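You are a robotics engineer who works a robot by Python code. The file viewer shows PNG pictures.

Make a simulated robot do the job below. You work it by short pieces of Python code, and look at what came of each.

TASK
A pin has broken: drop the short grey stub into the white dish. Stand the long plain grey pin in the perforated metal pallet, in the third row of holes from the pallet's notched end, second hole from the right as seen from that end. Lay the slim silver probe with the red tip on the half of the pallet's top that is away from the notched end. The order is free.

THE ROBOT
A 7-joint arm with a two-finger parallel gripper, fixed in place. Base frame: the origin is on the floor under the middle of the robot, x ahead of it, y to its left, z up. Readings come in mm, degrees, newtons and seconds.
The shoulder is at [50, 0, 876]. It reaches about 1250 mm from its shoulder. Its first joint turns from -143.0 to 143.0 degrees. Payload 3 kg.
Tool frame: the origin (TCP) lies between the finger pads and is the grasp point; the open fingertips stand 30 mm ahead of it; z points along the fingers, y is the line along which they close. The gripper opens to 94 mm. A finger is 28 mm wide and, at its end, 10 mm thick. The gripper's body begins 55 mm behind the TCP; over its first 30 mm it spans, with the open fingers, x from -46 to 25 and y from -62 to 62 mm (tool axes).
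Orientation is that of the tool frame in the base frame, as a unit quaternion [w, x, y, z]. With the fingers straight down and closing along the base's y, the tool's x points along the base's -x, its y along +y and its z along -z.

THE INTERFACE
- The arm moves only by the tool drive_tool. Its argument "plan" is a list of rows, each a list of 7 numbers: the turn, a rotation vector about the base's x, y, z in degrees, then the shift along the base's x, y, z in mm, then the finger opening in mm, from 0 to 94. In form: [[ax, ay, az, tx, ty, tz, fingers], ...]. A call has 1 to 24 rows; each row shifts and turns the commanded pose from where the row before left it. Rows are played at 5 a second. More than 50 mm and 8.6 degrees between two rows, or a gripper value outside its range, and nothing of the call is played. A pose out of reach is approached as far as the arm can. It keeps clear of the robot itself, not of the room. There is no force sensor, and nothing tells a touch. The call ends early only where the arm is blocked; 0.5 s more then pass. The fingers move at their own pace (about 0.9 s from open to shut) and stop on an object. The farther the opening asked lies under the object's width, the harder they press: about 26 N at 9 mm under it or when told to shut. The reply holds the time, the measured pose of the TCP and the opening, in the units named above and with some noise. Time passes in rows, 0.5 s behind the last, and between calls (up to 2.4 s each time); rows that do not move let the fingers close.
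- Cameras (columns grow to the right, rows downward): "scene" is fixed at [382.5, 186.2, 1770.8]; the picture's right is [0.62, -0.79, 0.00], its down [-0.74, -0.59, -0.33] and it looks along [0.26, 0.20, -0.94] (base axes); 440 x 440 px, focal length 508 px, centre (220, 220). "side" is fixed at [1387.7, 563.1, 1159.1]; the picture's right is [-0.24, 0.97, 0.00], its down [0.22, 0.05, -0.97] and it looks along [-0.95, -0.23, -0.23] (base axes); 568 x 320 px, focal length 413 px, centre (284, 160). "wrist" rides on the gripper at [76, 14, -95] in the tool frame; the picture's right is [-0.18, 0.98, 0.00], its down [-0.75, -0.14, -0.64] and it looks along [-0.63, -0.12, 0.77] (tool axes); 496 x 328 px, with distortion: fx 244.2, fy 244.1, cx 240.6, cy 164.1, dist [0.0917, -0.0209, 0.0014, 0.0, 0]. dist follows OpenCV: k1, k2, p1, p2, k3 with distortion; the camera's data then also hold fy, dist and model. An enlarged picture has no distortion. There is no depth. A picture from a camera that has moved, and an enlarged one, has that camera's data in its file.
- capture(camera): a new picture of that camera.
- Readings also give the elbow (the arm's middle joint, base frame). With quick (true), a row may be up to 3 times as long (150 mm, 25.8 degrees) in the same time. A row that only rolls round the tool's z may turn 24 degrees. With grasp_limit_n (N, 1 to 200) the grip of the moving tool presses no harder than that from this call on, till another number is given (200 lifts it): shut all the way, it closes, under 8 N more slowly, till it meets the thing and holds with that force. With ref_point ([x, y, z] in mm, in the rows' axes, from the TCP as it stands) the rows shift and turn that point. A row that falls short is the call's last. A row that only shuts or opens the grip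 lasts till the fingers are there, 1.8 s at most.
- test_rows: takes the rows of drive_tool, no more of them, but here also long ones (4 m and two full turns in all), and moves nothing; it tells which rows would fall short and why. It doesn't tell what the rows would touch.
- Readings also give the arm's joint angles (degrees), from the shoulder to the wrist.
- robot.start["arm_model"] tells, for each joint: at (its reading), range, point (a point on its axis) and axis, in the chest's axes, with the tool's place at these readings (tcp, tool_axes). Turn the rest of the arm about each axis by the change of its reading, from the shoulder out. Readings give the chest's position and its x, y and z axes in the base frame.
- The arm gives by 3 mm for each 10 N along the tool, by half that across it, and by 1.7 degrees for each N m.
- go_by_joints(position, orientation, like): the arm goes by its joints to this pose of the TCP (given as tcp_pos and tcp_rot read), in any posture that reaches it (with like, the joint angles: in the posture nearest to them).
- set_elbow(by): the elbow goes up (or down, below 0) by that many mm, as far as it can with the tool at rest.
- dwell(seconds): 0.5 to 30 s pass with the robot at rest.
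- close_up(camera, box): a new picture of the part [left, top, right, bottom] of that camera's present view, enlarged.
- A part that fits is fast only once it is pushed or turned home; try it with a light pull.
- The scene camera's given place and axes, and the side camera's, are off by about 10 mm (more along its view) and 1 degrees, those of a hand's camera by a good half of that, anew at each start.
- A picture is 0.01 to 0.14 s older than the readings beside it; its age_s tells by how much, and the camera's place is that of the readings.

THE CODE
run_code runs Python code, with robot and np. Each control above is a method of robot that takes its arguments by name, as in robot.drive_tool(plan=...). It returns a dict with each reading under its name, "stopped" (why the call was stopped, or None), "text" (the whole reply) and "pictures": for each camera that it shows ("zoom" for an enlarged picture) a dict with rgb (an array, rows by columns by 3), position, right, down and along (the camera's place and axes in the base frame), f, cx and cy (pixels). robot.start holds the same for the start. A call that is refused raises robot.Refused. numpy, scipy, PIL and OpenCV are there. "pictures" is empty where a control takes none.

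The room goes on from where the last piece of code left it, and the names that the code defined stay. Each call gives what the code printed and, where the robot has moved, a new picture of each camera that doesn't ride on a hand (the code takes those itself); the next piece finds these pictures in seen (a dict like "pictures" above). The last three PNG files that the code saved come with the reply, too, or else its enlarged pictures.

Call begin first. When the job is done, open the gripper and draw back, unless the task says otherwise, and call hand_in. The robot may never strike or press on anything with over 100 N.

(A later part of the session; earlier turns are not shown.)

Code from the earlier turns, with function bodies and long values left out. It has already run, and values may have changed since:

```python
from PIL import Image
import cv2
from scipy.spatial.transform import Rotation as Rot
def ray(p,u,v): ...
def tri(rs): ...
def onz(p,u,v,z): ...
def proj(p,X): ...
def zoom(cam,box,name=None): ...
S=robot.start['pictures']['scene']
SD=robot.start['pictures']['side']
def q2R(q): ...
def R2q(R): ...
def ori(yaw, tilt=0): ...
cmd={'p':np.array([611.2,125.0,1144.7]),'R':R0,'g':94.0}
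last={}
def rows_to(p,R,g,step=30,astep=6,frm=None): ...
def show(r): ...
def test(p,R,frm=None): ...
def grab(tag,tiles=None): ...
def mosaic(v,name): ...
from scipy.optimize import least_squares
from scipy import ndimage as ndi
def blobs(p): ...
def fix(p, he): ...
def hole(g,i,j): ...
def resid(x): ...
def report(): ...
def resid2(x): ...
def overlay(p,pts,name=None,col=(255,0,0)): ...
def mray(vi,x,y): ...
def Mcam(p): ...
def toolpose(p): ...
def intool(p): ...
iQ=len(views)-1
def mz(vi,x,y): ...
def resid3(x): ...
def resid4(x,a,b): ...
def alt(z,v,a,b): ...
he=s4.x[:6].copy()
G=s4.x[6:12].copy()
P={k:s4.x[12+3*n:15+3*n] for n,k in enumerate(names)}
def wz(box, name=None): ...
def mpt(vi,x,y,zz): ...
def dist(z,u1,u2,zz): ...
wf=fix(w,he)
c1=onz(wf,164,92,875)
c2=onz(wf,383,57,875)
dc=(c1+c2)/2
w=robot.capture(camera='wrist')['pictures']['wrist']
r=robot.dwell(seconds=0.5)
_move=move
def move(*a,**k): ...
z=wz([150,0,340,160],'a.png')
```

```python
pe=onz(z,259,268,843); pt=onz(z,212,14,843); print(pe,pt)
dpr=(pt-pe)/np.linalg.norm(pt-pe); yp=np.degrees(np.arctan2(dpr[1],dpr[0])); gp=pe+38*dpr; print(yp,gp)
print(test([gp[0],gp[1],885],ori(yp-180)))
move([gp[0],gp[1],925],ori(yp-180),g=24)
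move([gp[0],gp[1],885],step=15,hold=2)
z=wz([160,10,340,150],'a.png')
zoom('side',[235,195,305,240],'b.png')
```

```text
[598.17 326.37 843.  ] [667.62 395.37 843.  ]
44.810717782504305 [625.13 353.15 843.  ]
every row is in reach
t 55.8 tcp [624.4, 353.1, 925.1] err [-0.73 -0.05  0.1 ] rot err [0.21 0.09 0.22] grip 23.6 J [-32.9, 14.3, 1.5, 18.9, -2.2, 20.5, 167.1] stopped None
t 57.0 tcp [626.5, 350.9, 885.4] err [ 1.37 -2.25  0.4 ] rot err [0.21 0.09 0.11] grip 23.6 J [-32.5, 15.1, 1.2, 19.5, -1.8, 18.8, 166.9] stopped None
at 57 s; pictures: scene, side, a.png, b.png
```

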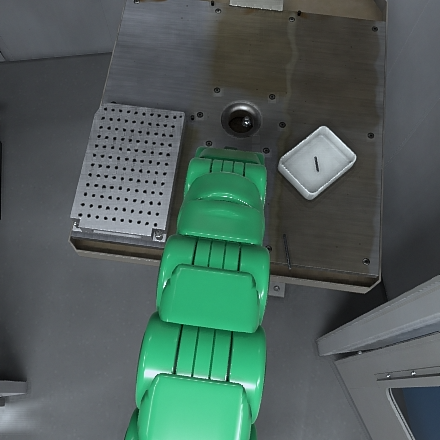

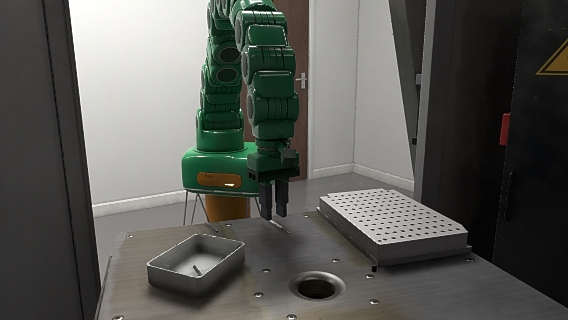

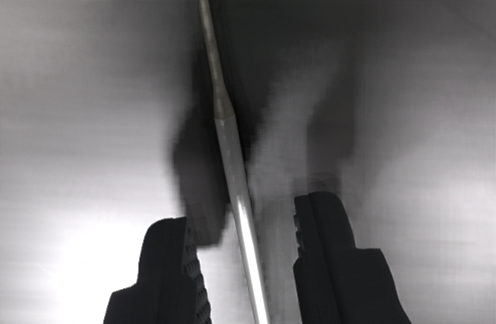

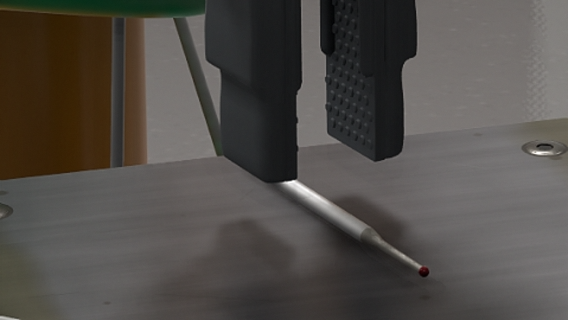

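```python
t1=onz(z['tool'],225,118,42);t2=onz(z['tool'],261,320,42);print(t1,t2)
off=np.array([0,(t1[1]+t2[1])/2,0]); tgt=cmd['p']+cmd['R'].apply(off)
move([tgt[0],tgt[1],875],step=5)
move([tgt[0],tgt[1],871.8],step=2,hold=1)
z=wz([160,10,340,150],'a.png')
move(g=0,grasp_limit_n=15)
move(hold=2)
move([tgt[0],tgt[1],885],step=4)
move([tgt[0],tgt[1],935],step=20)
z=wz([160,0,340,150],'b.png')
zoom('side',[225,170,315,240],'c.png')
```

```text
[30.46 -0.25 42.  ] [-28.58  -0.75  42.  ]
t 57.9 tcp [627.1, 351.1, 876.3] err [ 2.33 -2.41  1.3 ] rot err [0.21 0.09 0.01] grip 23.6 J [-32.4, 15.3, 1.1, 19.6, -1.6, 18.4, 166.9] stopped None
t 58.7 tcp [625.4, 352.4, 872.9] err [ 0.63 -1.11  1.1 ] rot err [ 0.15 -0.06  0.01] grip 23.6 J [-32.4, 15.4, 1.1, 19.7, -1.6, 18.2, 166.9] stopped None
t 60.4 tcp [626.4, 352.9, 872.0] err [ 1.63 -0.61  0.2 ] rot err [ 0.15 -0.06  0.01] grip 3.8 J [-32.4, 15.4, 1.0, 19.7, -1.5, 18.3, 166.9] stopped None
t 61.1 tcp [626.4, 352.8, 872.0] err [ 1.63 -0.71  0.2 ] rot err [ 0.15 -0.06  0.01] grip 3.8 J [-32.4, 15.4, 1.0, 19.7, -1.5, 18.3, 166.9] stopped None
t 62.2 tcp [624.3, 351.7, 885.8] err [-0.47 -1.81  0.8 ] rot err [0.21 0.09 0.01] grip 3.8 J [-32.3, 15.1, 0.9, 19.6, -1.4, 18.7, 166.8] stopped None
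t 63.4 tcp [625.9, 352.0, 936.2] err [ 1.13 -1.51  1.2 ] rot err [ 0.15 -0.06  0.01] grip 3.8 J [-32.0, 14.1, 0.5, 18.7, -0.7, 20.9, 166.6] stopped None
at 63 s; pictures: scene, side, a.png, b.png, c.png
```

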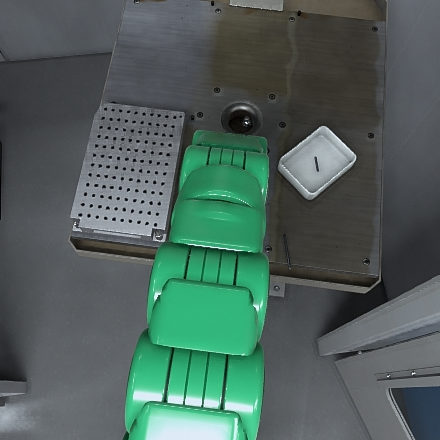

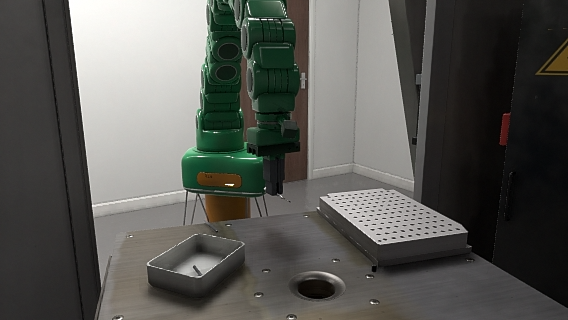

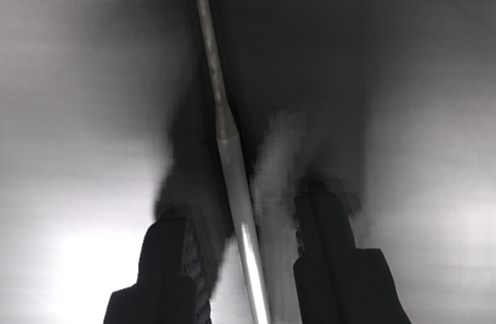

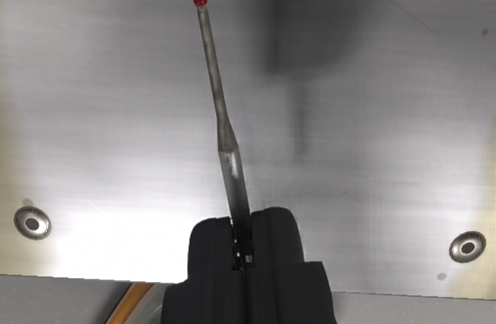

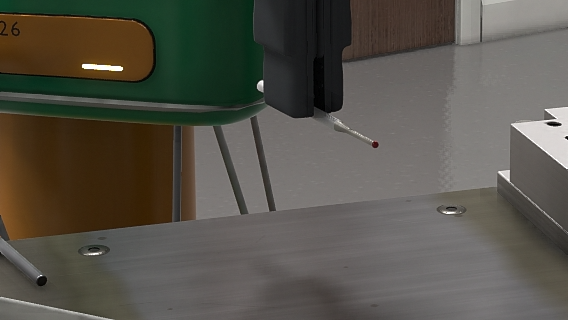

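```python
X=hole(G,7.5,3.8); Rp=ori(G[3]-90)
move([tgt[0],tgt[1],950],step=15)
print(test([610,520,950],Rp))
move([610,520,950],Rp,step=25)
print(test([X[0],X[1],940],Rp))
move([X[0],X[1],940],Rp,step=20)
move([X[0],X[1],922],step=8,hold=2)
z=wz([130,0,370,170],'a.png')
zoom('side',[345,175,455,245],'b.png')
```

```text
t 64.2 tcp [625.6, 351.6, 951.1] err [ 0.83 -1.91  1.1 ] rot err [ 0.15 -0.06  0.01] grip 3.8 J [-31.9, 13.8, 0.4, 18.4, -0.5, 21.6, 166.6] stopped None
every row is in reach
t 67.8 tcp [609.9, 517.4, 950.3] err [-0.1 -2.6  0.3] rot err [-0.14  0.21 -0.05] grip 3.8 J [-42.1, 18.4, -0.4, 11.3, 0.6, 26.6, 101.9] stopped None
every row is in reach
t 69.2 tcp [648.9, 583.5, 940.6] err [ 0.01 -2.17  0.6 ] rot err [-0.14  0.21 -0.05] grip 3.8 J [-46.0, 24.3, 1.2, 2.1, -0.6, 32.9, 102.9] stopped None
t 70.9 tcp [651.3, 584.4, 921.3] err [ 2.41 -1.27 -0.7 ] rot err [-0.14  0.21 -0.05] grip 3.8 J [-46.0, 24.5, 1.2, 2.7, -0.5, 32.0, 102.9] stopped None
at 71 s; pictures: scene, side, a.png, b.png
```

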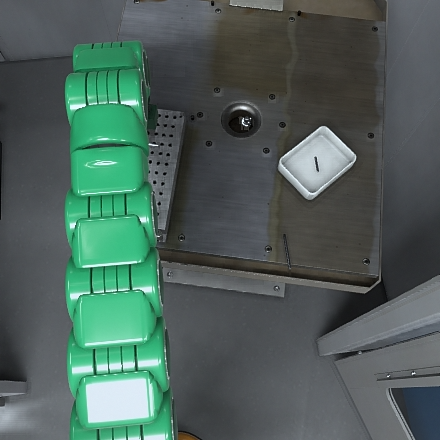

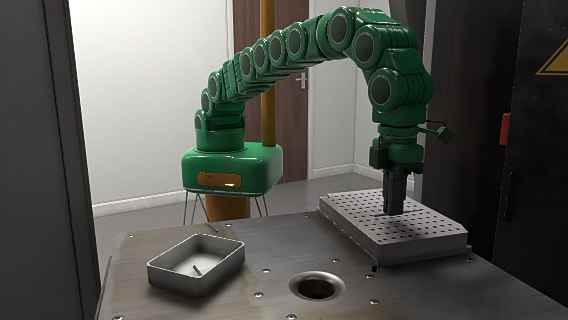

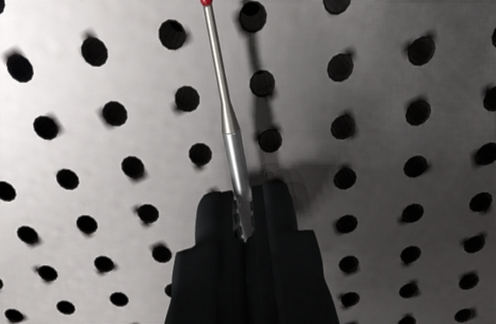

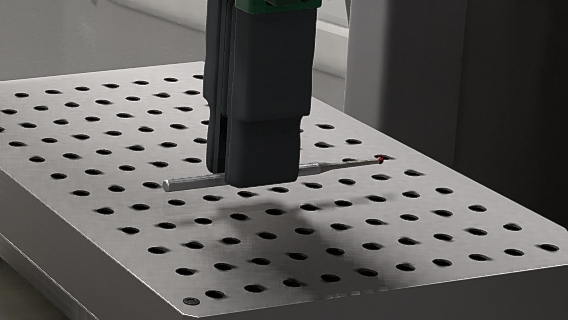

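```python
move([X[0],X[1],915],step=3,hold=1)
Z=[]
for zz in (914,913,912,911):
    move([X[0],X[1],zz],hold=1)
    zt=wz([130,0,370,170]); Z.append(zt)
    pts=np.array([onz(zt['tool'],b[0]+.5,b[1]+.5,31)[:2] for b in blobs(zt)])
    print('   ',pts[np.argsort(np.linalg.norm(pts-[45,10],axis=1))[:2]].ravel(),pts[np.argsort(np.linalg.norm(pts-[-10,-32],axis=1))[:1]].ravel())
zoom('side',[360,190,430,230],'b.png'); Image.fromarray(zt['rgb']).save('a.png')
```

```text
t 71.9 tcp [649.2, 585.1, 915.5] err [ 0.31 -0.57  0.5 ] rot err [-0.14  0.21 -0.05] grip 3.8 J [-46.0, 24.5, 1.2, 3.0, -0.5, 31.6, 102.9] stopped None
t 72.3 tcp [649.3, 585.2, 915.0] err [ 0.41 -0.47  1.  ] rot err [-0.14  0.21 -0.05] grip 3.8 J [-46.0, 24.5, 1.2, 3.0, -0.5, 31.6, 102.9] stopped None
    [37.94 10.79 53.5  10.53] [ -8.14 -30.2 ]
t 72.8 tcp [648.7, 583.7, 913.0] err [-0.19 -1.97  0.  ] rot err [-0.14  0.21 -0.05] grip 3.8 J [-46.0, 24.5, 1.2, 3.1, -0.5, 31.5, 102.9] stopped None
    [37.39 10.72 53.19 10.48] [ -9.27 -30.82]
t 73.3 tcp [648.8, 583.7, 912.5] err [-0.09 -1.97  0.5 ] rot err [-0.14  0.21 -0.05] grip 3.8 J [-46.0, 24.5, 1.2, 3.1, -0.5, 31.5, 102.9] stopped None
    [37.33 10.65 53.13 10.43] [ -9.54 -31.02]
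t 73.8 tcp [650.0, 584.4, 912.4] err [ 1.11 -1.27  1.4 ] rot err [ 0.01  0.26 -0.05] grip 3.8 J [-46.0, 24.5, 1.2, 3.1, -0.5, 31.5, 102.9] stopped None
    [37.18 10.53 53.03 10.29] [ -9.77 -31.22]
at 74 s; pictures: scene, side, b.png, a.png
```

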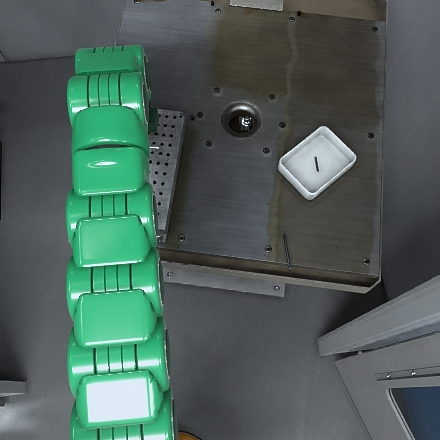

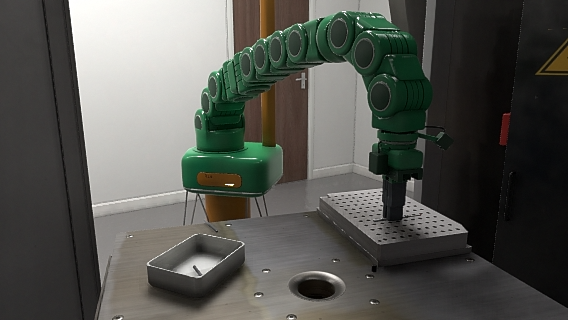

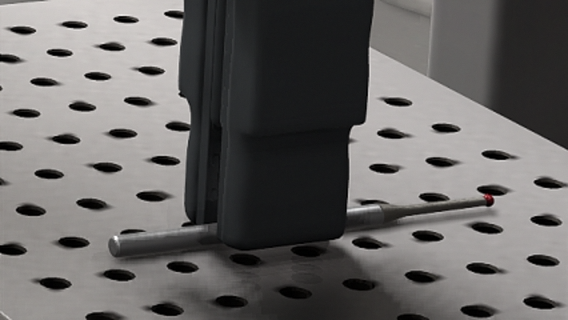

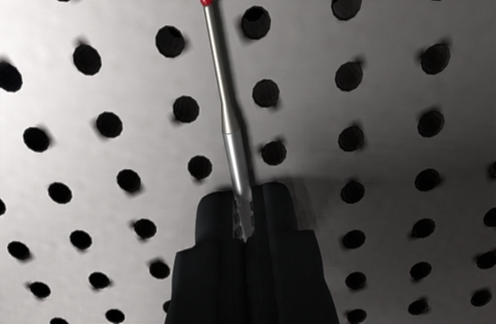

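```python
move([X[0],X[1],910],hold=1)
zt=wz([130,0,370,170]); pts=np.array([onz(zt['tool'],b[0]+.5,b[1]+.5,31)[:2] for b in blobs(zt)])
print('   ',pts[np.argsort(np.linalg.norm(pts-[45,10],axis=1))[:2]].ravel(),pts[np.argsort(np.linalg.norm(pts-[-10,-32],axis=1))[:1]].ravel())
move(g=9,hold=1); move(g=22,hold=1)
zoom('side',[360,190,430,230],'a.png')
move([X[0],X[1],920],step=3)
move([X[0],X[1],942],step=10,hold=2)
z=wz([130,0,370,170],'b.png')
zoom('side',[345,175,455,245],'c.png')
```

```text
t 74.3 tcp [650.0, 584.4, 912.4] err [ 1.11 -1.27  2.4 ] rot err [ 0.01  0.26 -0.05] grip 3.8 J [-46.0, 24.5, 1.2, 3.1, -0.5, 31.5, 102.9] stopped None
    [37.17 10.51 53.03 10.26] [ -9.78 -31.23]
t 75.1 tcp [650.8, 584.5, 910.2] err [ 1.91 -1.17  0.2 ] rot err [-0.14  0.21 -0.05] grip 9.4 J [-46.0, 24.5, 1.2, 3.1, -0.5, 31.4, 102.9] stopped None
t 75.9 tcp [650.7, 584.6, 910.2] err [ 1.81 -1.07  0.2 ] rot err [-0.14  0.21 -0.05] grip 22.5 J [-46.0, 24.5, 1.2, 3.1, -0.5, 31.4, 102.9] stopped None
t 77.2 tcp [650.0, 584.2, 920.5] err [ 1.11 -1.47  0.5 ] rot err [-0.14  0.21 -0.05] grip 22.5 J [-45.9, 24.5, 1.2, 2.8, -0.5, 31.9, 102.9] stopped None
t 78.2 tcp [650.2, 585.0, 942.1] err [ 1.31 -0.67  0.1 ] rot err [-0.14  0.21 -0.05] grip 22.5 J [-45.9, 24.4, 1.1, 1.9, -0.5, 33.1, 102.9] stopped None
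at 78 s; pictures: scene, side, a.png, b.png, c.png
```

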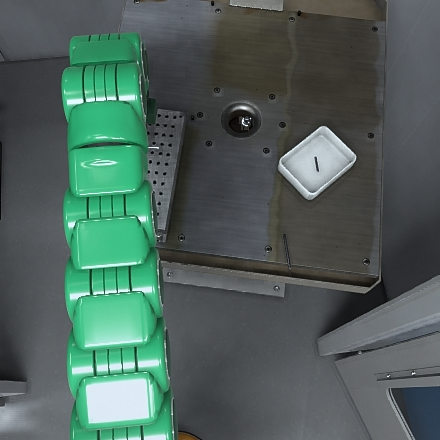

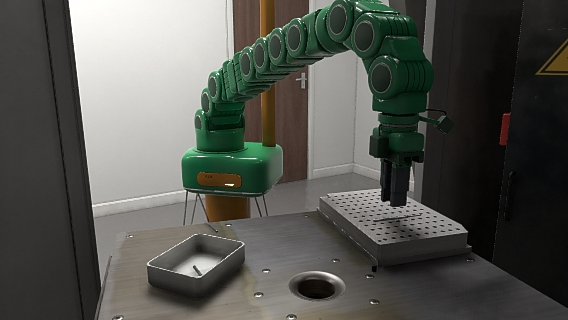

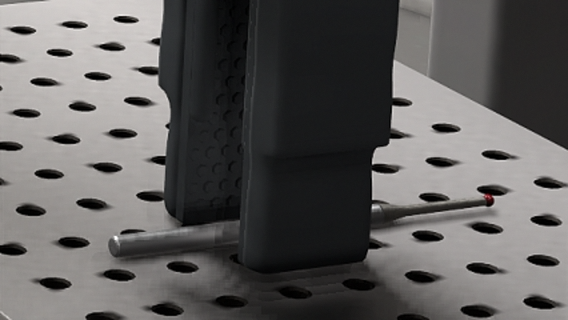

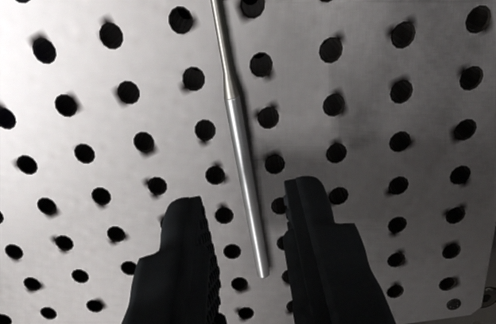

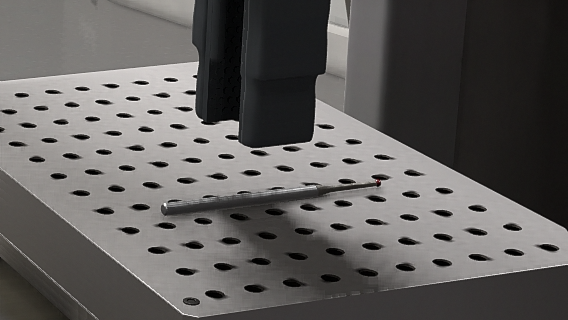

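```python
move([610,520,960],step=20)
W0=fix(robot.start['pictures']['wrist'],he)
print('door post', tri([ray(S,318,341),ray(W0,551/2.5,60/2.5)]), 'door corner',tri([ray(S,331,366),ray(W0,499/2.5,50/2.5)]))
print([onz(S,*u,0) for u in [(318,341),(331,366),(355,440)]], onz(W0,340/2.5,0,0),onz(W0,499/2.5,50/2.5,0))
pn,pf=P['pin near'],P['pin far']; dpin=(pf-pn); dpin[2]=0; Lp=np.linalg.norm(dpin); dpin/=Lp; ypin=np.degrees(np.arctan2(dpin[1],dpin[0])); print(Lp,ypin)
e1=mpt(iQ,600,429,840.3); e2=mpt(iQ,980,459,840.3); print('edge',e1,e2,np.degrees(np.arctan2(*(e2-e1)[1::-1])))
st=np.linalg.solve(np.c_[dpin[:2],-(e2-e1)[:2]],(e1-pn)[:2]); print('overhang',st[0])
AL=40
def chain(L):
    frm=dict(p=cmd['p'],R=cmd['R']); rows=[]
    for p,R in L:
        rows.append(list(map(float,np.r_[(R*frm['R'].inv()).as_rotvec(degrees=True),np.array(p)-frm['p'],cmd['g']]))); frm=dict(p=np.array(p,float),R=R)
    return robot.test_rows(plan=rows)['text']
print(chain([([640,260,960],ori(ypin-180,-15)),([635,198,930],ori(ypin-180,-AL)),([635,198,868],ori(ypin-180,-AL))]))
```

```text
t 79.5 tcp [611.3, 519.1, 960.3] err [ 1.3 -0.9  0.3] rot err [ 0.11  0.2  -0.05] grip 22.5 J [-44.7, 18.3, 1.5, 11.0, -1.5, 27.0, 101.8] stopped None
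door post (array([712.56,  30.61, 134.88]), [17.73, 17.73]) door corner (array([659.27, -24.54, 267.91]), [20.98, 20.98])
[array([728.82,  33.92,   0.  ]), array([688.25, -47.08,   0.  ]), array([ 546.43, -236.28,    0.  ])] [ 603.28 -320.6     0.  ] [714.4  -83.99   0.  ]
68.83066328145243 44.48385543486525
edge [618.37 264.   840.3 ] [676.34 167.88 840.3 ] -58.904840385874984
overhang 9.058926223935487
every row is in reach
at 79 s; pictures: scene, side
```

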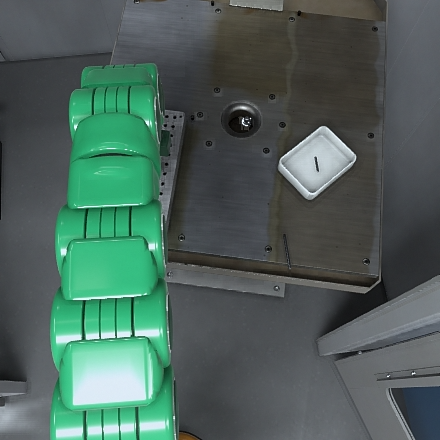

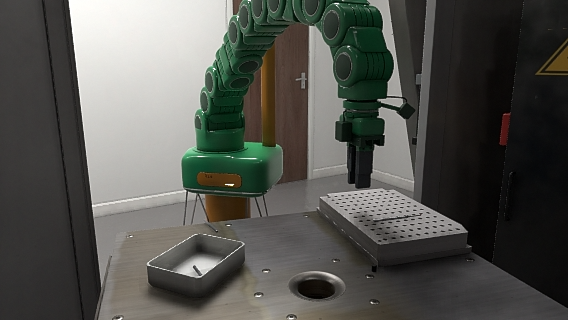

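```python
move([640,260,960],ori(ypin-180,-15),g=30)
Rg=ori(ypin-180,-AL)
move([635,198,930],Rg,step=20,astep=4,hold=2)
z=wz([150,0,340,170],'a.png')
w=robot.capture(camera='wrist')['pictures']['wrist']; Image.fromarray(w['rgb']).resize((992,656),Image.LANCZOS).save('b.png')
```

```text
t 82.6 tcp [641.3, 259.7, 959.3] err [ 1.3 -0.3 -0.7] rot err [ 0.33 -0.01 -0.01] grip 30.7 J [-23.5, 9.9, 3.1, 24.5, 1.8, 12.8, 154.0] stopped None
t 84.4 tcp [636.2, 196.2, 930.5] err [ 1.2 -1.8  0.5] rot err [-0.24  0.14 -0.05] grip 30.7 J [-14.5, 8.0, 16.6, 31.7, -8.5, -0.6, 136.4] stopped None
at 84 s; pictures: scene, side, a.png, b.png
```

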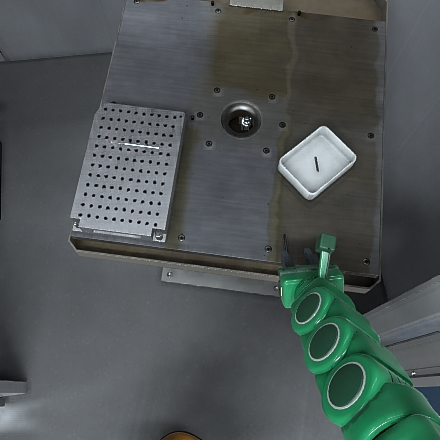

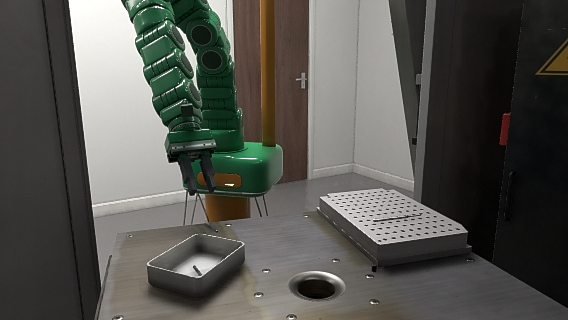

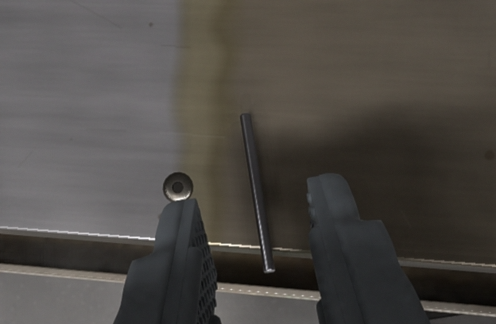

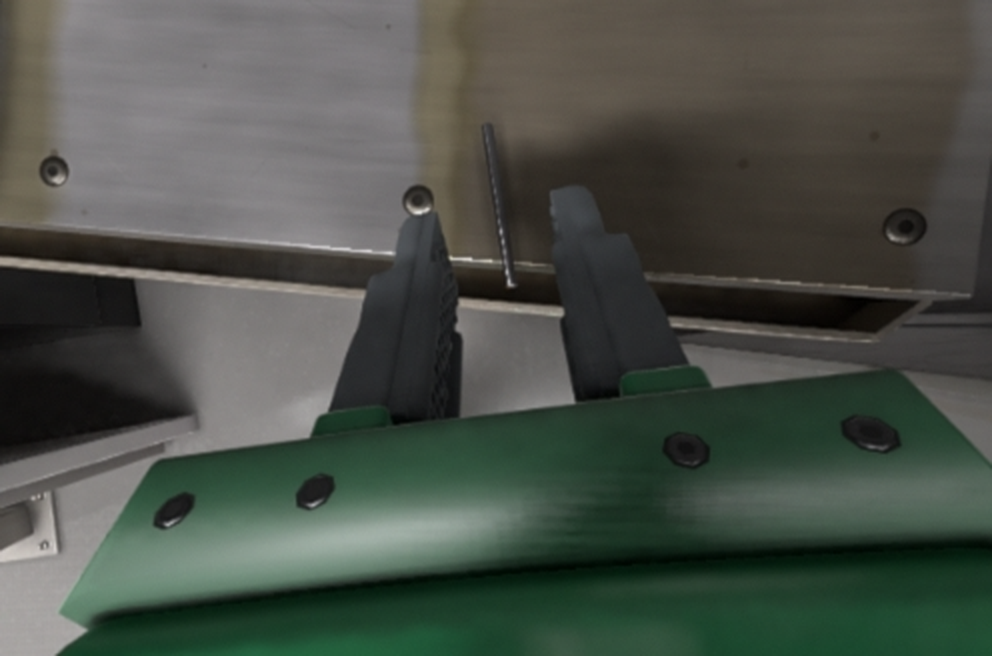

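```python
print(last['elbow'])
def incmd(zt):
    # camera placed by the commanded pose
    q=dict(zt); Rm=cmd['R'].as_matrix(); q['position']=cmd['p']+Rm@zt['position']
    for k in('right','down','along'): q[k]=Rm@zt[k]
    return q
z=wz([215,50,290,160],'a.png'); print(z['rgb'].shape)
z1=wz([210,105,300,165],'b.png')
zc=incmd(z1['tool'])
for X_ in (pn,pf): print(proj(z,X_),proj(z1,X_),proj(zc,X_))
```

```text
[409.8, -32.7, 1326.6]
(324, 496, 3)
[260.21 273.86] [257.1  205.58] [263.84 208.19]
[225.67  38.16] [ 194.62 -220.84] [ 201.54 -218.12]
at 84 s; pictures: a.png, b.png
```

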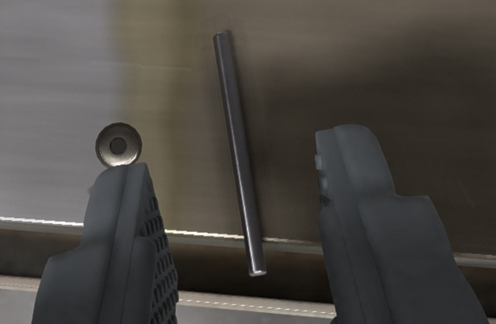

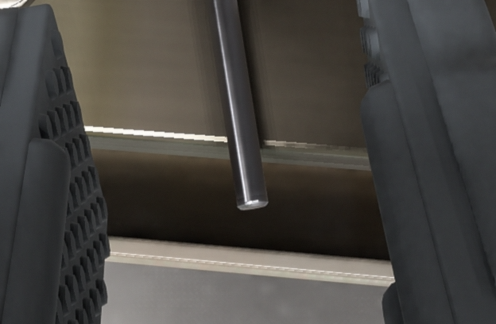

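```python
zc0=incmd(z['tool'])
pn=onz(zc,253,204,843.5); pf=onz(zc0,222,33,843.5); print(pn,pf,np.linalg.norm(pf-pn))
dpin=(pf-pn)/np.linalg.norm(pf-pn); ypin=np.degrees(np.arctan2(dpin[1],dpin[0]))
e1=onz(zc,90,129,841); e2=onz(zc,360,151,841); st=np.linalg.solve(np.c_[dpin[:2],-(e2-e1)[:2]],(e1-pn)[:2]); print(ypin,'overhang',st[0])
E=pn+dpin*st[0]; E[2]=841
Rg=ori(ypin-180,-AL)
corner=E+dpin*(-10)+np.array([0,0,0.6+(-10+4)*np.tan(np.radians(AL))])
gp=corner-Rg.apply([-14,0,30]); print(gp)
move(gp+[0,0,35],Rg,g=13,step=10)
move(gp+[0,0,10],step=6,hold=2); print(last['elbow'])
z=wz([205,60,295,150],'a.png')
zoom('side',[185,195,245,235],'b.png')
zoom('scene',[255,215,329,289],'c.png')
```

```text
[642.76 207.61 843.5 ] [692.38 256.62 843.5 ] 69.74625222324383
44.64136079875408 overhang 10.313633304151185
[636.89 201.82 868.55]
t 85.4 tcp [638.4, 199.5, 902.4] err [ 1.51 -2.32 -1.15] rot err [0.09 0.07 0.07] grip 13.0 J [-14.8, 9.0, 17.6, 31.9, -9.2, -1.7, 134.6] stopped None
t 86.9 tcp [637.0, 201.2, 878.4] err [ 0.11 -0.62 -0.15] rot err [ 0.13 -0.03  0.05] grip 13.0 J [-14.8, 9.9, 18.4, 32.1, -9.9, -2.8, 133.0] stopped None
[435.2, -37.2, 1281.5]
at 87 s; pictures: scene, side, a.png, b.png, c.png
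```

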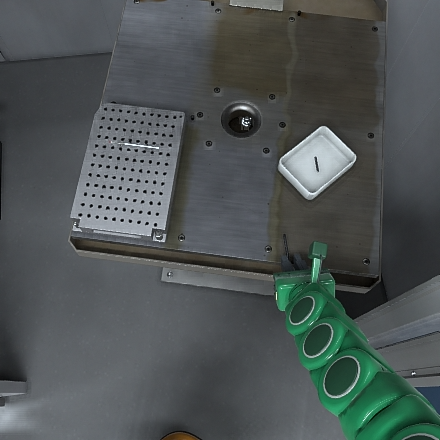

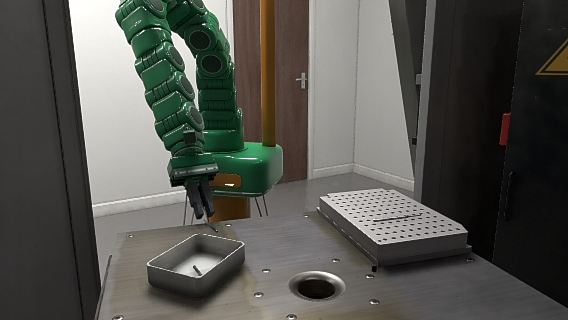

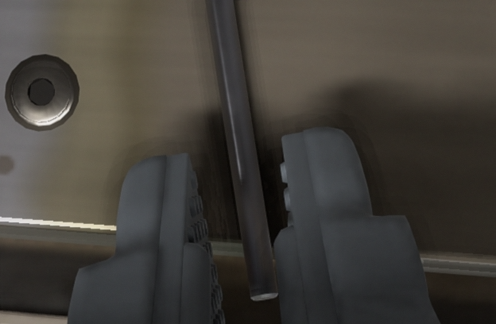

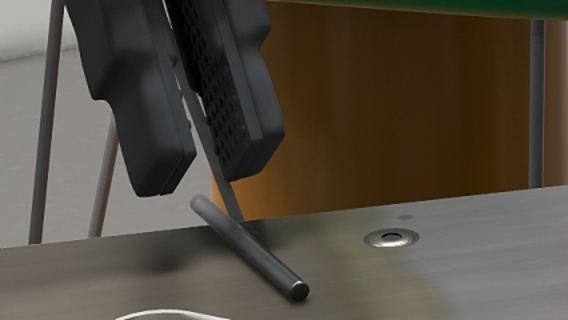

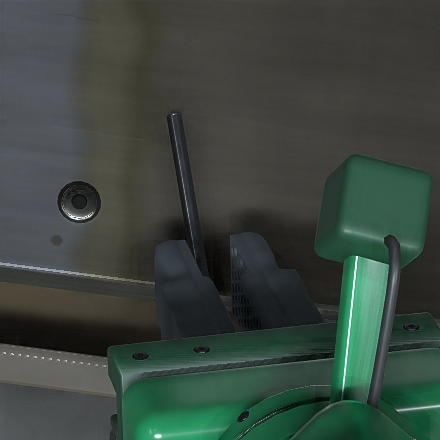

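```python
zc=incmd(z['tool']); nrm=np.array([-dpin[1],dpin[0],0])
a=onz(zc,264,296,843.5); b=onz(zc,221,5,843.5); print('end s,n',(a-E)@dpin,(a-E)@nrm,'mid',(b-E)@dpin,(b-E)@nrm, 'bolt',onz(zc,41,91,842))
lat=(a-E)@nrm; gp=gp+nrm*lat
def track(ref,cur,box):
    x0,y0,x1,y1=box
    g0=cv2.cvtColor(ref['rgb'],cv2.COLOR_RGB2GRAY).astype(np.float32)[y0:y1,x0:x1]; g1=cv2.cvtColor(cur['rgb'],cv2.COLOR_RGB2GRAY).astype(np.float32)
    m=cv2.matchTemplate(g1,g0,cv2.TM_CCOEFF_NORMED); y,x=np.unravel_index(m.argmax(),m.shape)
    f=lambda a,b,c:(a-c)/(2*(a-2*b+c))
    return np.array([x+f(*m[y,x-1:x+2])-x0,y+f(*m[y-1:y+2,x])-y0]),round(float(m.max()),2)
sref=zoom('side',[170,180,250,230])
Image.fromarray(sref['rgb']).save('a.png')
for dz in (6,3,2,1,0):
    move(gp+[0,0,dz],step=2,hold=1)
    s_=zoom('side',[170,180,250,230]); t,c=track(sref,s_,(170,70,260,170)); print('   dz',dz,t*(775/s_['f']),c)
z=wz([205,60,295,150],'b.png')
zoom('side',[185,195,245,235],'c.png')
```

```text
end s,n -10.620437883153864 -0.06795990657082833 mid 41.653673325322906 -0.022078133698565164 bolt [649.08 263.07 842.  ]
t 87.9 tcp [638.5, 199.6, 874.1] err [ 1.56 -2.17 -0.45] rot err [ 0.13 -0.03  0.05] grip 13.0 J [-14.8, 10.1, 18.5, 32.1, -10.0, -2.9, 132.8] stopped None
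   dz 6 [0.28 3.08] 0.85
t 88.9 tcp [637.2, 200.7, 871.1] err [ 0.26 -1.07 -0.45] rot err [ 0.13 -0.03  0.05] grip 13.0 J [-14.8, 10.2, 18.6, 32.1, -10.1, -3.0, 132.6] stopped None
   dz 3 [0.28 5.12] 0.82
t 89.4 tcp [638.6, 200.0, 870.5] err [ 1.66 -1.77 -0.05] rot err [ 0.13 -0.03  0.05] grip 13.0 J [-14.9, 10.3, 18.7, 32.1, -10.1, -3.1, 132.6] stopped None
   dz 2 [0.54 6.68] 0.8
t 89.9 tcp [637.4, 200.5, 868.5] err [ 0.46 -1.27 -1.05] rot err [ 0.13 -0.03  0.05] grip 13.0 J [-14.9, 10.3, 18.7, 32.1, -10.2, -3.1, 132.5] stopped None
   dz 1 [0.54 7.36] 0.79
t 90.6 tcp [637.7, 200.2, 868.0] err [ 0.76 -1.57 -0.55] rot err [ 0.13 -0.03  0.05] grip 13.0 J [-14.8, 10.3, 18.7, 32.1, -10.2, -3.1, 132.4] stopped None
   dz 0 [0.07 7.86] 0.78
at 91 s; pictures: scene, side, a.png, b.png, c.png
```

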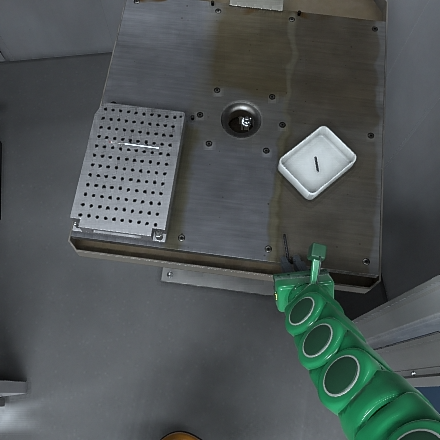

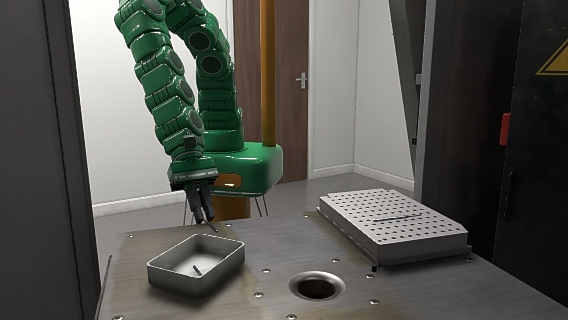

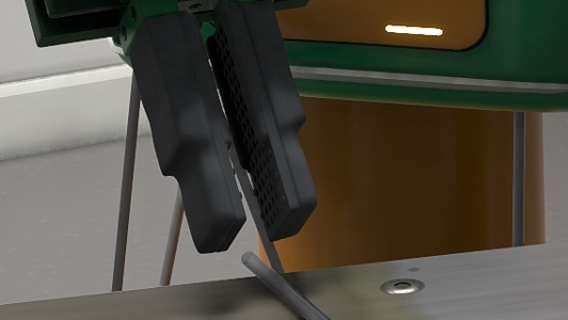

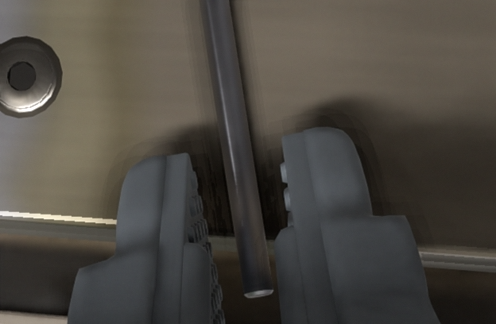

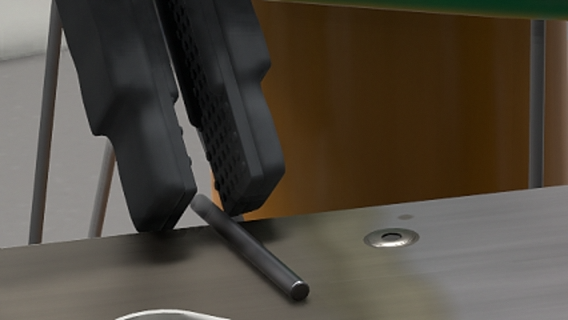

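```python
sref=zoom('side',[185,195,245,235]); wref=z
for dz in (-1,-2):
    move(gp+[0,0,dz],step=2,hold=1)
    s_=zoom('side',[185,195,245,235]); t,c=track(sref,s_,(190,20,290,150)); z=wz([205,60,295,150]); print('   dz',dz,t*(830/s_['f']),c,track(wref,z,(10,45,65,118)))
Image.fromarray(s_['rgb']).save('a.png'); Image.fromarray(z['rgb']).save('b.png')
```

```text
t 91.1 tcp [637.6, 200.2, 867.7] err [ 0.66 -1.57  0.15] rot err [ 0.04 -0.07  0.02] grip 12.9 J [-14.8, 10.3, 18.8, 32.1, -10.2, -3.2, 132.3] stopped None
   dz -1 [0.01 0.19] 1.0 (array([-0.72,  0.19]), 1.0)
t 91.6 tcp [637.6, 200.2, 867.7] err [ 0.66 -1.57  1.15] rot err [ 0.04 -0.07  0.02] grip 12.9 J [-14.8, 10.3, 18.8, 32.1, -10.3, -3.2, 132.3] stopped None
   dz -2 [0.01 0.19] 1.0 (array([-0.85,  0.15]), 1.0)
at 92 s; pictures: scene, side, a.png, b.png
```

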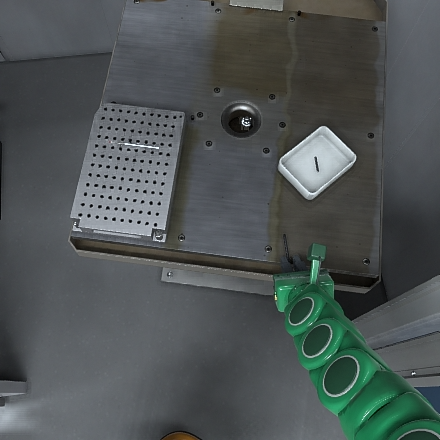

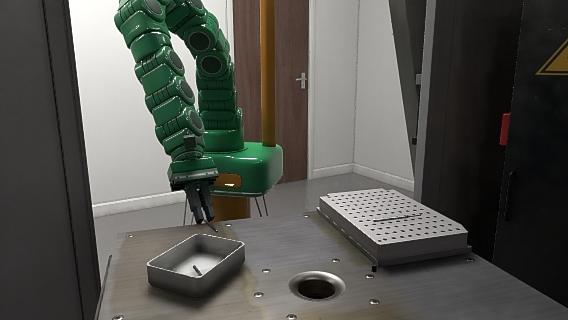

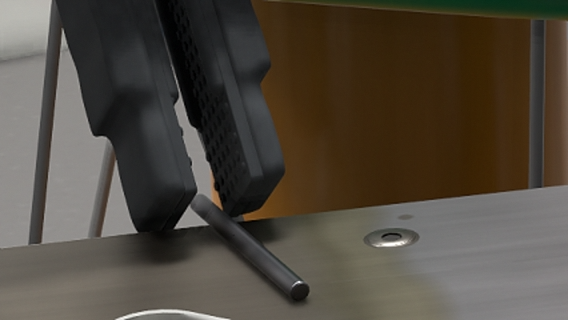

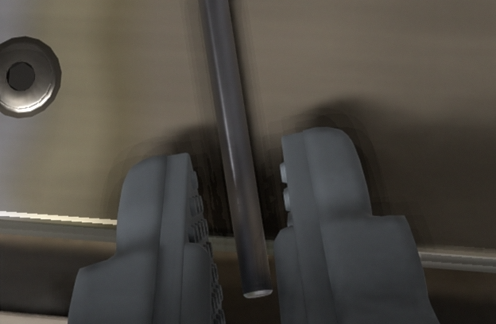

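```python
move(gp+[0,0,0.2],hold=1)
move(g=0,grasp_limit_n=200); move(hold=3)
zg=wz([170,10,330,150],'a.png'); sg=zoom('side',[185,195,245,235]); Rgrasp=q2R(last['tcp_rot']); Rgc=Rot.from_matrix(toolpose(robot.capture(camera='wrist')['pictures']['wrist'])[1])
move(gp+[0,0,7],step=2,hold=2)
zl=wz([170,10,330,150],'b.png'); s_=zoom('side',[185,195,245,235])
Image.fromarray(np.vstack([sg['rgb'],s_['rgb']])).save('c.png')
```

```text
t 92.1 tcp [637.6, 200.1, 867.7] err [ 0.66 -1.67 -1.05] rot err [ 0.13  0.09 -0.03] grip 13.0 J [-14.8, 10.3, 18.8, 32.1, -10.2, -3.1, 132.3] stopped None
t 92.7 tcp [639.3, 199.9, 868.8] err [ 2.36 -1.87  0.05] rot err [ 0.17 -0.01 -0.05] grip 3.5 J [-14.8, 10.3, 18.8, 32.1, -10.2, -3.1, 132.3] stopped None
t 93.6 tcp [639.3, 199.8, 868.8] err [ 2.36 -1.97  0.05] rot err [ 0.17 -0.01 -0.05] grip 3.5 J [-14.8, 10.3, 18.8, 32.1, -10.2, -3.1, 132.3] stopped None
t 94.9 tcp [638.2, 200.1, 876.3] err [ 1.26 -1.67  0.75] rot err [0.02 0.16 0.18] grip 3.5 J [-14.8, 10.1, 18.5, 32.1, -9.6, -2.9, 132.4] stopped None
at 95 s; pictures: scene, side, a.png, b.png, c.png
```

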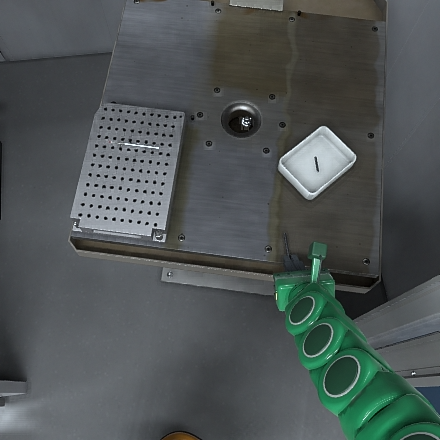

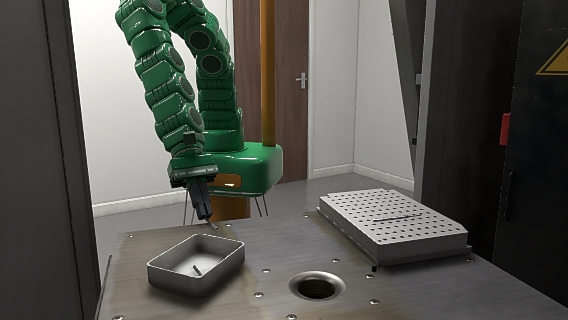

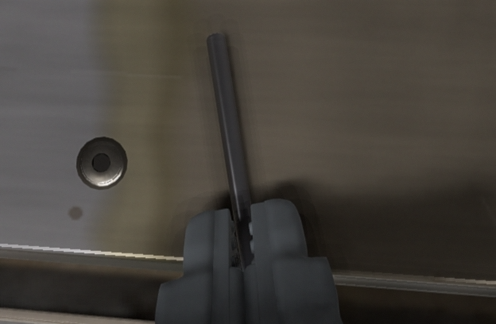

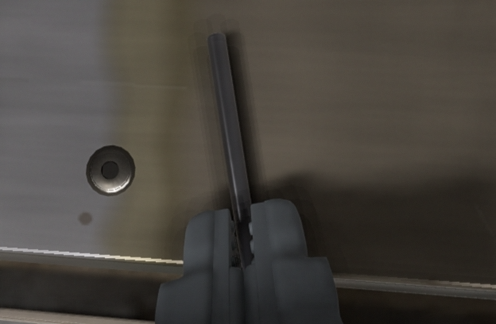

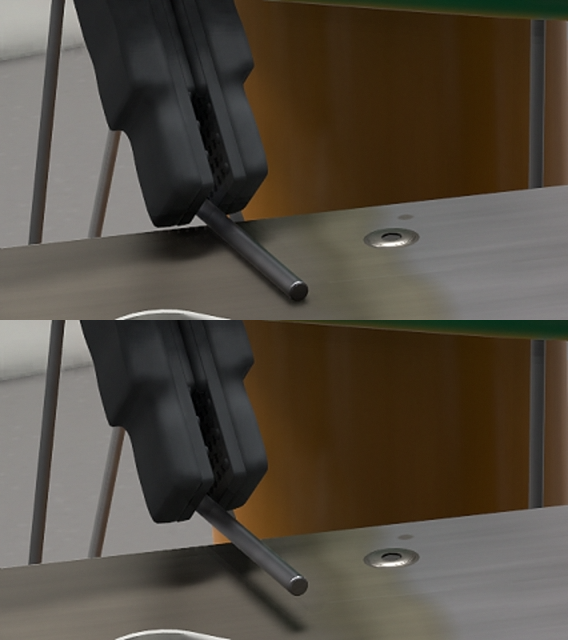

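```python
dn=Rg.inv().apply([0,0,-1])
def onplane(zt,u,v,nv,dd):
    o,d=ray(zt,u,v); return o+d*(dd-o@nv)/(d@nv)
tip_t=onplane(zl['tool'],217,34,dn,25.0); mid_t=onplane(zl['tool'],241,195,dn,25.0); ax_t=(tip_t-mid_t)/np.linalg.norm(tip_t-mid_t); print(tip_t,mid_t,ax_t,tip_t-70*ax_t)
move(gp+[0,0,40],step=8)
move([650,250,950],step=15)
PSI=92
L=[([650,300,990],ori(-130,-10)),([650,320,1000],ori(-20,0)),([630,360,1000],ori(PSI,0)),([590,400,1000],ori(PSI,50)),([571,460,990],ori(PSI,50)),([571,460,925],ori(PSI,50))]
print(chain(L))
```

```text
[43.1   0.09 68.8 ] [11.1   0.18 41.95] [ 0.77 -0.    0.64] [-10.53   0.24  23.8 ]
t 96.2 tcp [638.1, 199.9, 909.2] err [ 1.16 -1.87  0.65] rot err [ 0.02  0.08 -0.11] grip 3.5 J [-14.9, 8.8, 17.5, 31.9, -7.2, -1.5, 133.1] stopped None
t 97.6 tcp [650.0, 248.5, 951.0] err [ 0.  -1.5  1. ] rot err [ 0.02  0.08 -0.11] grip 3.5 J [-21.3, 8.1, 14.7, 30.1, -0.9, 0.3, 137.1] stopped None
every row is in reach
at 98 s; pictures: scene, side
```

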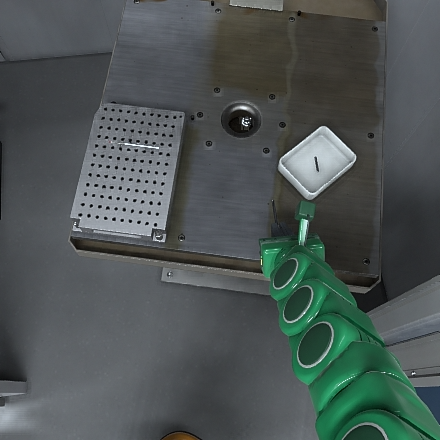

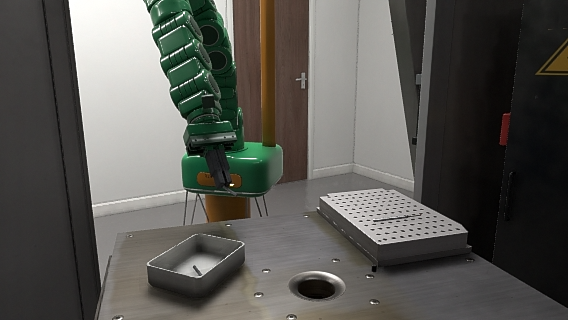

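```python
for p,R in L[:3]:
    move(p,R,step=20,astep=6); print(last['elbow'])
move([600,400,1005],ori(PSI,25),step=20,astep=4); print(last['elbow'])
z=wz([170,10,330,150],'a.png')
print(chain([([580,420,1005],ori(PSI,50)),([571,462,985],ori(PSI,50)),([571,462,925],ori(PSI,50))]))
```

```text
t 99.2 tcp [650.1, 297.0, 989.7] err [ 0.1 -3.  -0.3] rot err [ 0.07 -0.1  -0.01] grip 3.5 J [-26.0, 11.2, 1.4, 20.9, 2.4, 18.0, 153.0] stopped None
[425.1, 166.9, 1381.8]
t 103.4 tcp [651.2, 318.6, 1000.4] err [ 1.2 -1.4  0.4] rot err [-0.11  0.02 -0.04] grip 3.5 J [-38.0, 13.1, 8.2, 16.6, -13.1, 24.5, 51.2] stopped None
[444.4, 194.7, 1365.2]
t 107.6 tcp [630.9, 358.7, 1000.4] err [ 0.9 -1.3  0.4] rot err [-0.08  0.08 -0.22] grip 3.5 J [-48.7, 13.0, 13.4, 15.8, -21.3, 25.2, -55.2] stopped None
[433.6, 213.1, 1358.3]
t 109.5 tcp [598.9, 397.6, 1004.1] err [-1.1 -2.4 -0.9] rot err [ 0.09 -0.11 -0.36] grip 3.5 J [-52.6, 9.6, 23.7, 19.2, -20.5, 18.6, -59.9] stopped None
[433.1, 125.6, 1344.6]
every row is in reach
at 110 s; pictures: scene, side, a.png
```

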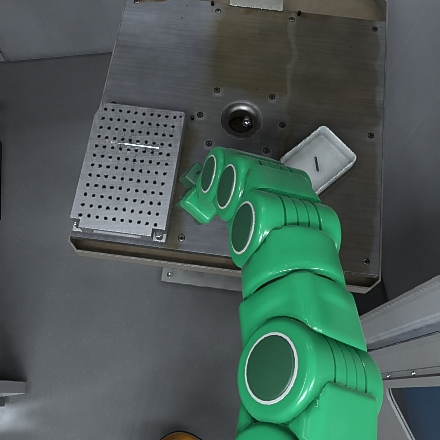

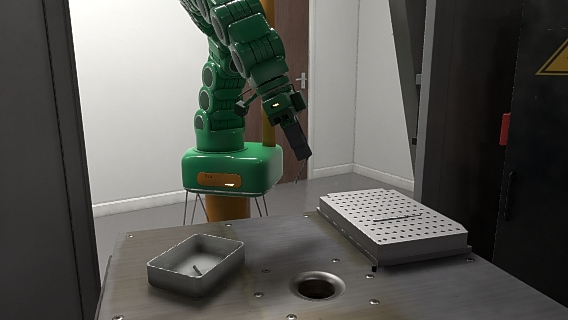

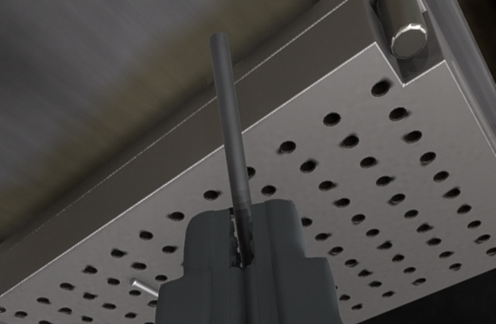

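```python
Ri=ori(PSI,50)
H=hole(G,2,1); print(H)
move([580,430,1005],ori(PSI,40),step=15,astep=4); print(last['elbow'])
pi_=H+np.array([0,0,35])-Ri.apply(tip_t)
move(pi_,Ri,step=12,astep=3); print(last['elbow'])
pi_=H+np.array([0,0,20])-Ri.apply(tip_t)
move(pi_,Ri,step=5,hold=2); print(last['elbow'])
z=wz([150,0,330,130],'a.png')
print(proj(SD,H),proj(S,H))
zoom('side',[300,160,400,225],'b.png')
zoom('scene',[115,185,190,260],'c.png')
```

```text
[572.26 488.32 880.14]
t 110.8 tcp [580.3, 427.7, 1005.0] err [ 0.3 -2.3  0. ] rot err [0.13 0.02 0.08] grip 3.5 J [-54.2, 8.2, 30.5, 20.8, -19.1, 15.0, -66.8] stopped None
[438.0, 82.1, 1308.5]
t 112.1 tcp [573.6, 462.3, 991.5] err [ 0.38 -1.04 -0.87] rot err [ 0.23 -0.02 -0.4 ] grip 3.5 J [-55.9, 8.6, 34.3, 21.3, -11.2, 12.5, -77.7] stopped None
[445.6, 78.7, 1270.5]
t 113.1 tcp [573.9, 461.6, 977.1] err [ 0.68 -1.74 -0.27] rot err [ 0.12  0.01 -0.3 ] grip 3.5 J [-53.1, 9.5, 32.4, 22.0, -4.6, 11.8, -82.7] stopped None
[450.3, 82.7, 1265.1]
[342.7  202.95] [156.17 206.25]
at 113 s; pictures: scene, side, a.png, b.png, c.png
```

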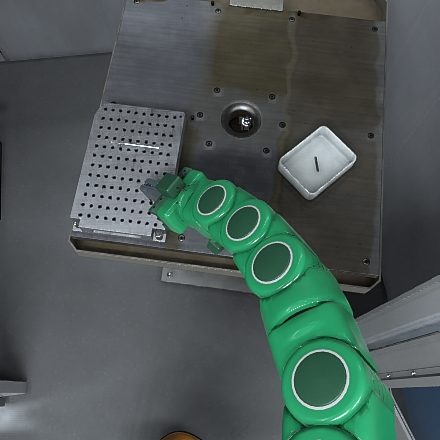

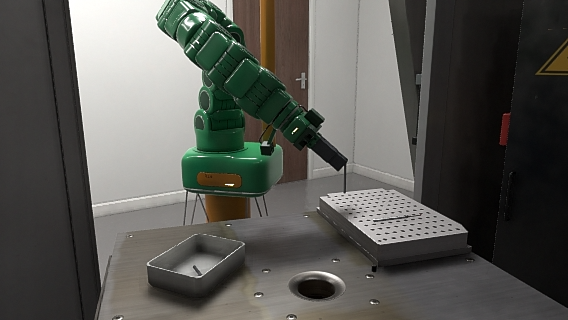

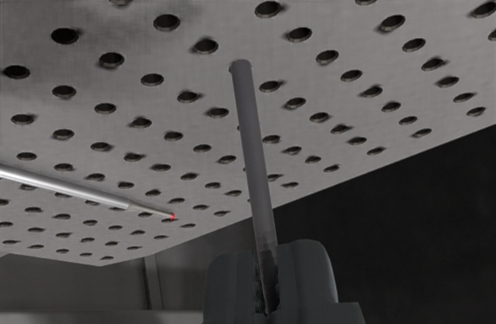

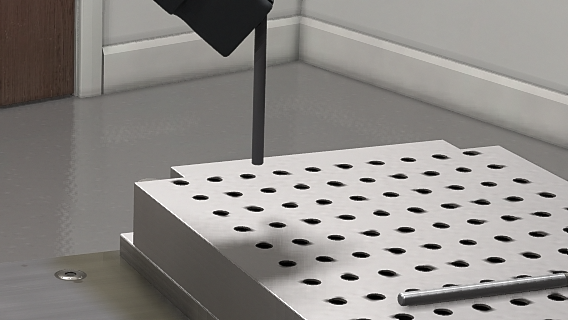

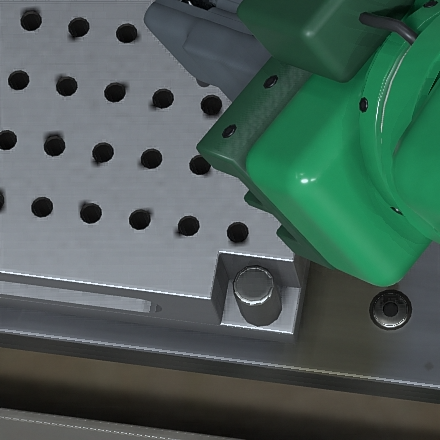

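```python
pi_=H+np.array([0,0,8])-Ri.apply(tip_t)
move(pi_,Ri,step=4,hold=2)
def blobs2(p,thr=0.4,ks=45):
    g=cv2.cvtColor(p['rgb'],cv2.COLOR_RGB2GRAY).astype(np.float32)
    bg=cv2.morphologyEx(g,cv2.MORPH_CLOSE,cv2.getStructuringElement(cv2.MORPH_ELLIPSE,(ks,ks)))
    m=ndi.binary_fill_holes((g<thr*bg)&(bg>55)); lab,n=ndi.label(m); out=[]
    for i,sl in enumerate(ndi.find_objects(lab)):
        mm=lab[sl]==i+1; a=mm.sum()
        if a<30 or a>3000 or sl[0].start<1 or sl[1].start<1 or sl[0].stop>g.shape[0]-1 or sl[1].stop>g.shape[1]-1: continue
        yy,xx=np.nonzero(mm); ev=np.linalg.eigvalsh(np.cov(xx,yy))
        if ev[0]<=0 or abs(a/(4*np.pi*np.sqrt(ev[0]*ev[1]))-1)>0.05: continue
        out.append((xx.mean()+sl[1].start+.5,yy.mean()+sl[0].start+.5,a))
    return out
exg=(hole(G,1,0)-hole(G,0,0))[:2]; eyg=(hole(G,0,1)-hole(G,0,0))[:2]
def toij(X): return np.linalg.solve(np.c_[exg,eyg],(X-hole(G,0,0))[:2])
def register(zs,x0=np.zeros(6),sp=3.,sr=0.4,verbose=True):
    x=np.array(x0,float)
    bl=[(z,b) for z in zs for b in blobs2(z)]
    for it in range(3):
        O=[]
        for z,b in bl:
            ij=toij(onz(fix(z,x),b[0],b[1],G[2])); r_=np.round(ij)
            if 0<=r_[0]<=11 and 0<=r_[1]<=9 and np.abs(ij-r_).max()<0.3: O.append((z,np.array(b[:2]),hole(G,*r_)))
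        def f(x):
            c={id(z):fix(z,x) for z in zs}
            return np.r_[np.concatenate([proj(c[id(z)],X)-u for z,u,X in O]),x[:3]/sp,x[3:]/sr]
        s=least_squares(f,x,loss='soft_l1',f_scale=0.7); x=s.x
    if verbose: print('reg',len(O),x,np.median(np.abs(s.fun[:-6])))
    return x
ss=[zoom('side',b) for b in ([312,175,407,229],[370,180,465,234],[345,205,440,259],[380,205,475,259])]
# first guess from the target hole
Bz=zoom('side',[300,160,400,225]); print(proj(Bz,H),proj(Bz,hole(G,0,0)))
u=proj(Bz,H)-np.array([254,209]); x0=np.array([0,0,0,-np.degrees(u[1]/Bz['f']),np.degrees(u[0]/Bz['f']),0]); print(proj(fix(Bz,x0),H),proj(fix(Bz,x0),hole(G,0,0)))
xs=register(ss,x0,10,1.0)
ww=[wz([130,0,296,110]),wz([230,0,396,110]),wz([20,0,186,110])]
xw=register(ww,sp=1.5,sr=.3)
pts=[hole(G,i,j) for i in range(12) for j in range(10)]
overlay(fix(ss[0],xs),pts,'a.png'); overlay(fix(ww[0],xw),pts,'b.png')
```

```text
t 114.2 tcp [573.0, 462.7, 963.8] err [-0.22 -0.64 -1.57] rot err [ 0.12  0.01 -0.3 ] grip 3.5 J [-50.4, 10.3, 30.3, 22.8, 2.9, 11.2, -88.1] stopped None
[248.05 211.44] [173.69 184.73]
[254.15 209.03] [179.75 182.29]
reg 259 [-3.23  0.6  -4.88  0.04 -0.02  0.2 ] 0.21630040772508607
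reg 38 [ 0.24 -0.08 -0.22 -0.11 -0.05  0.04] 0.2157790905054071
at 114 s; pictures: scene, side, a.png, b.png
```

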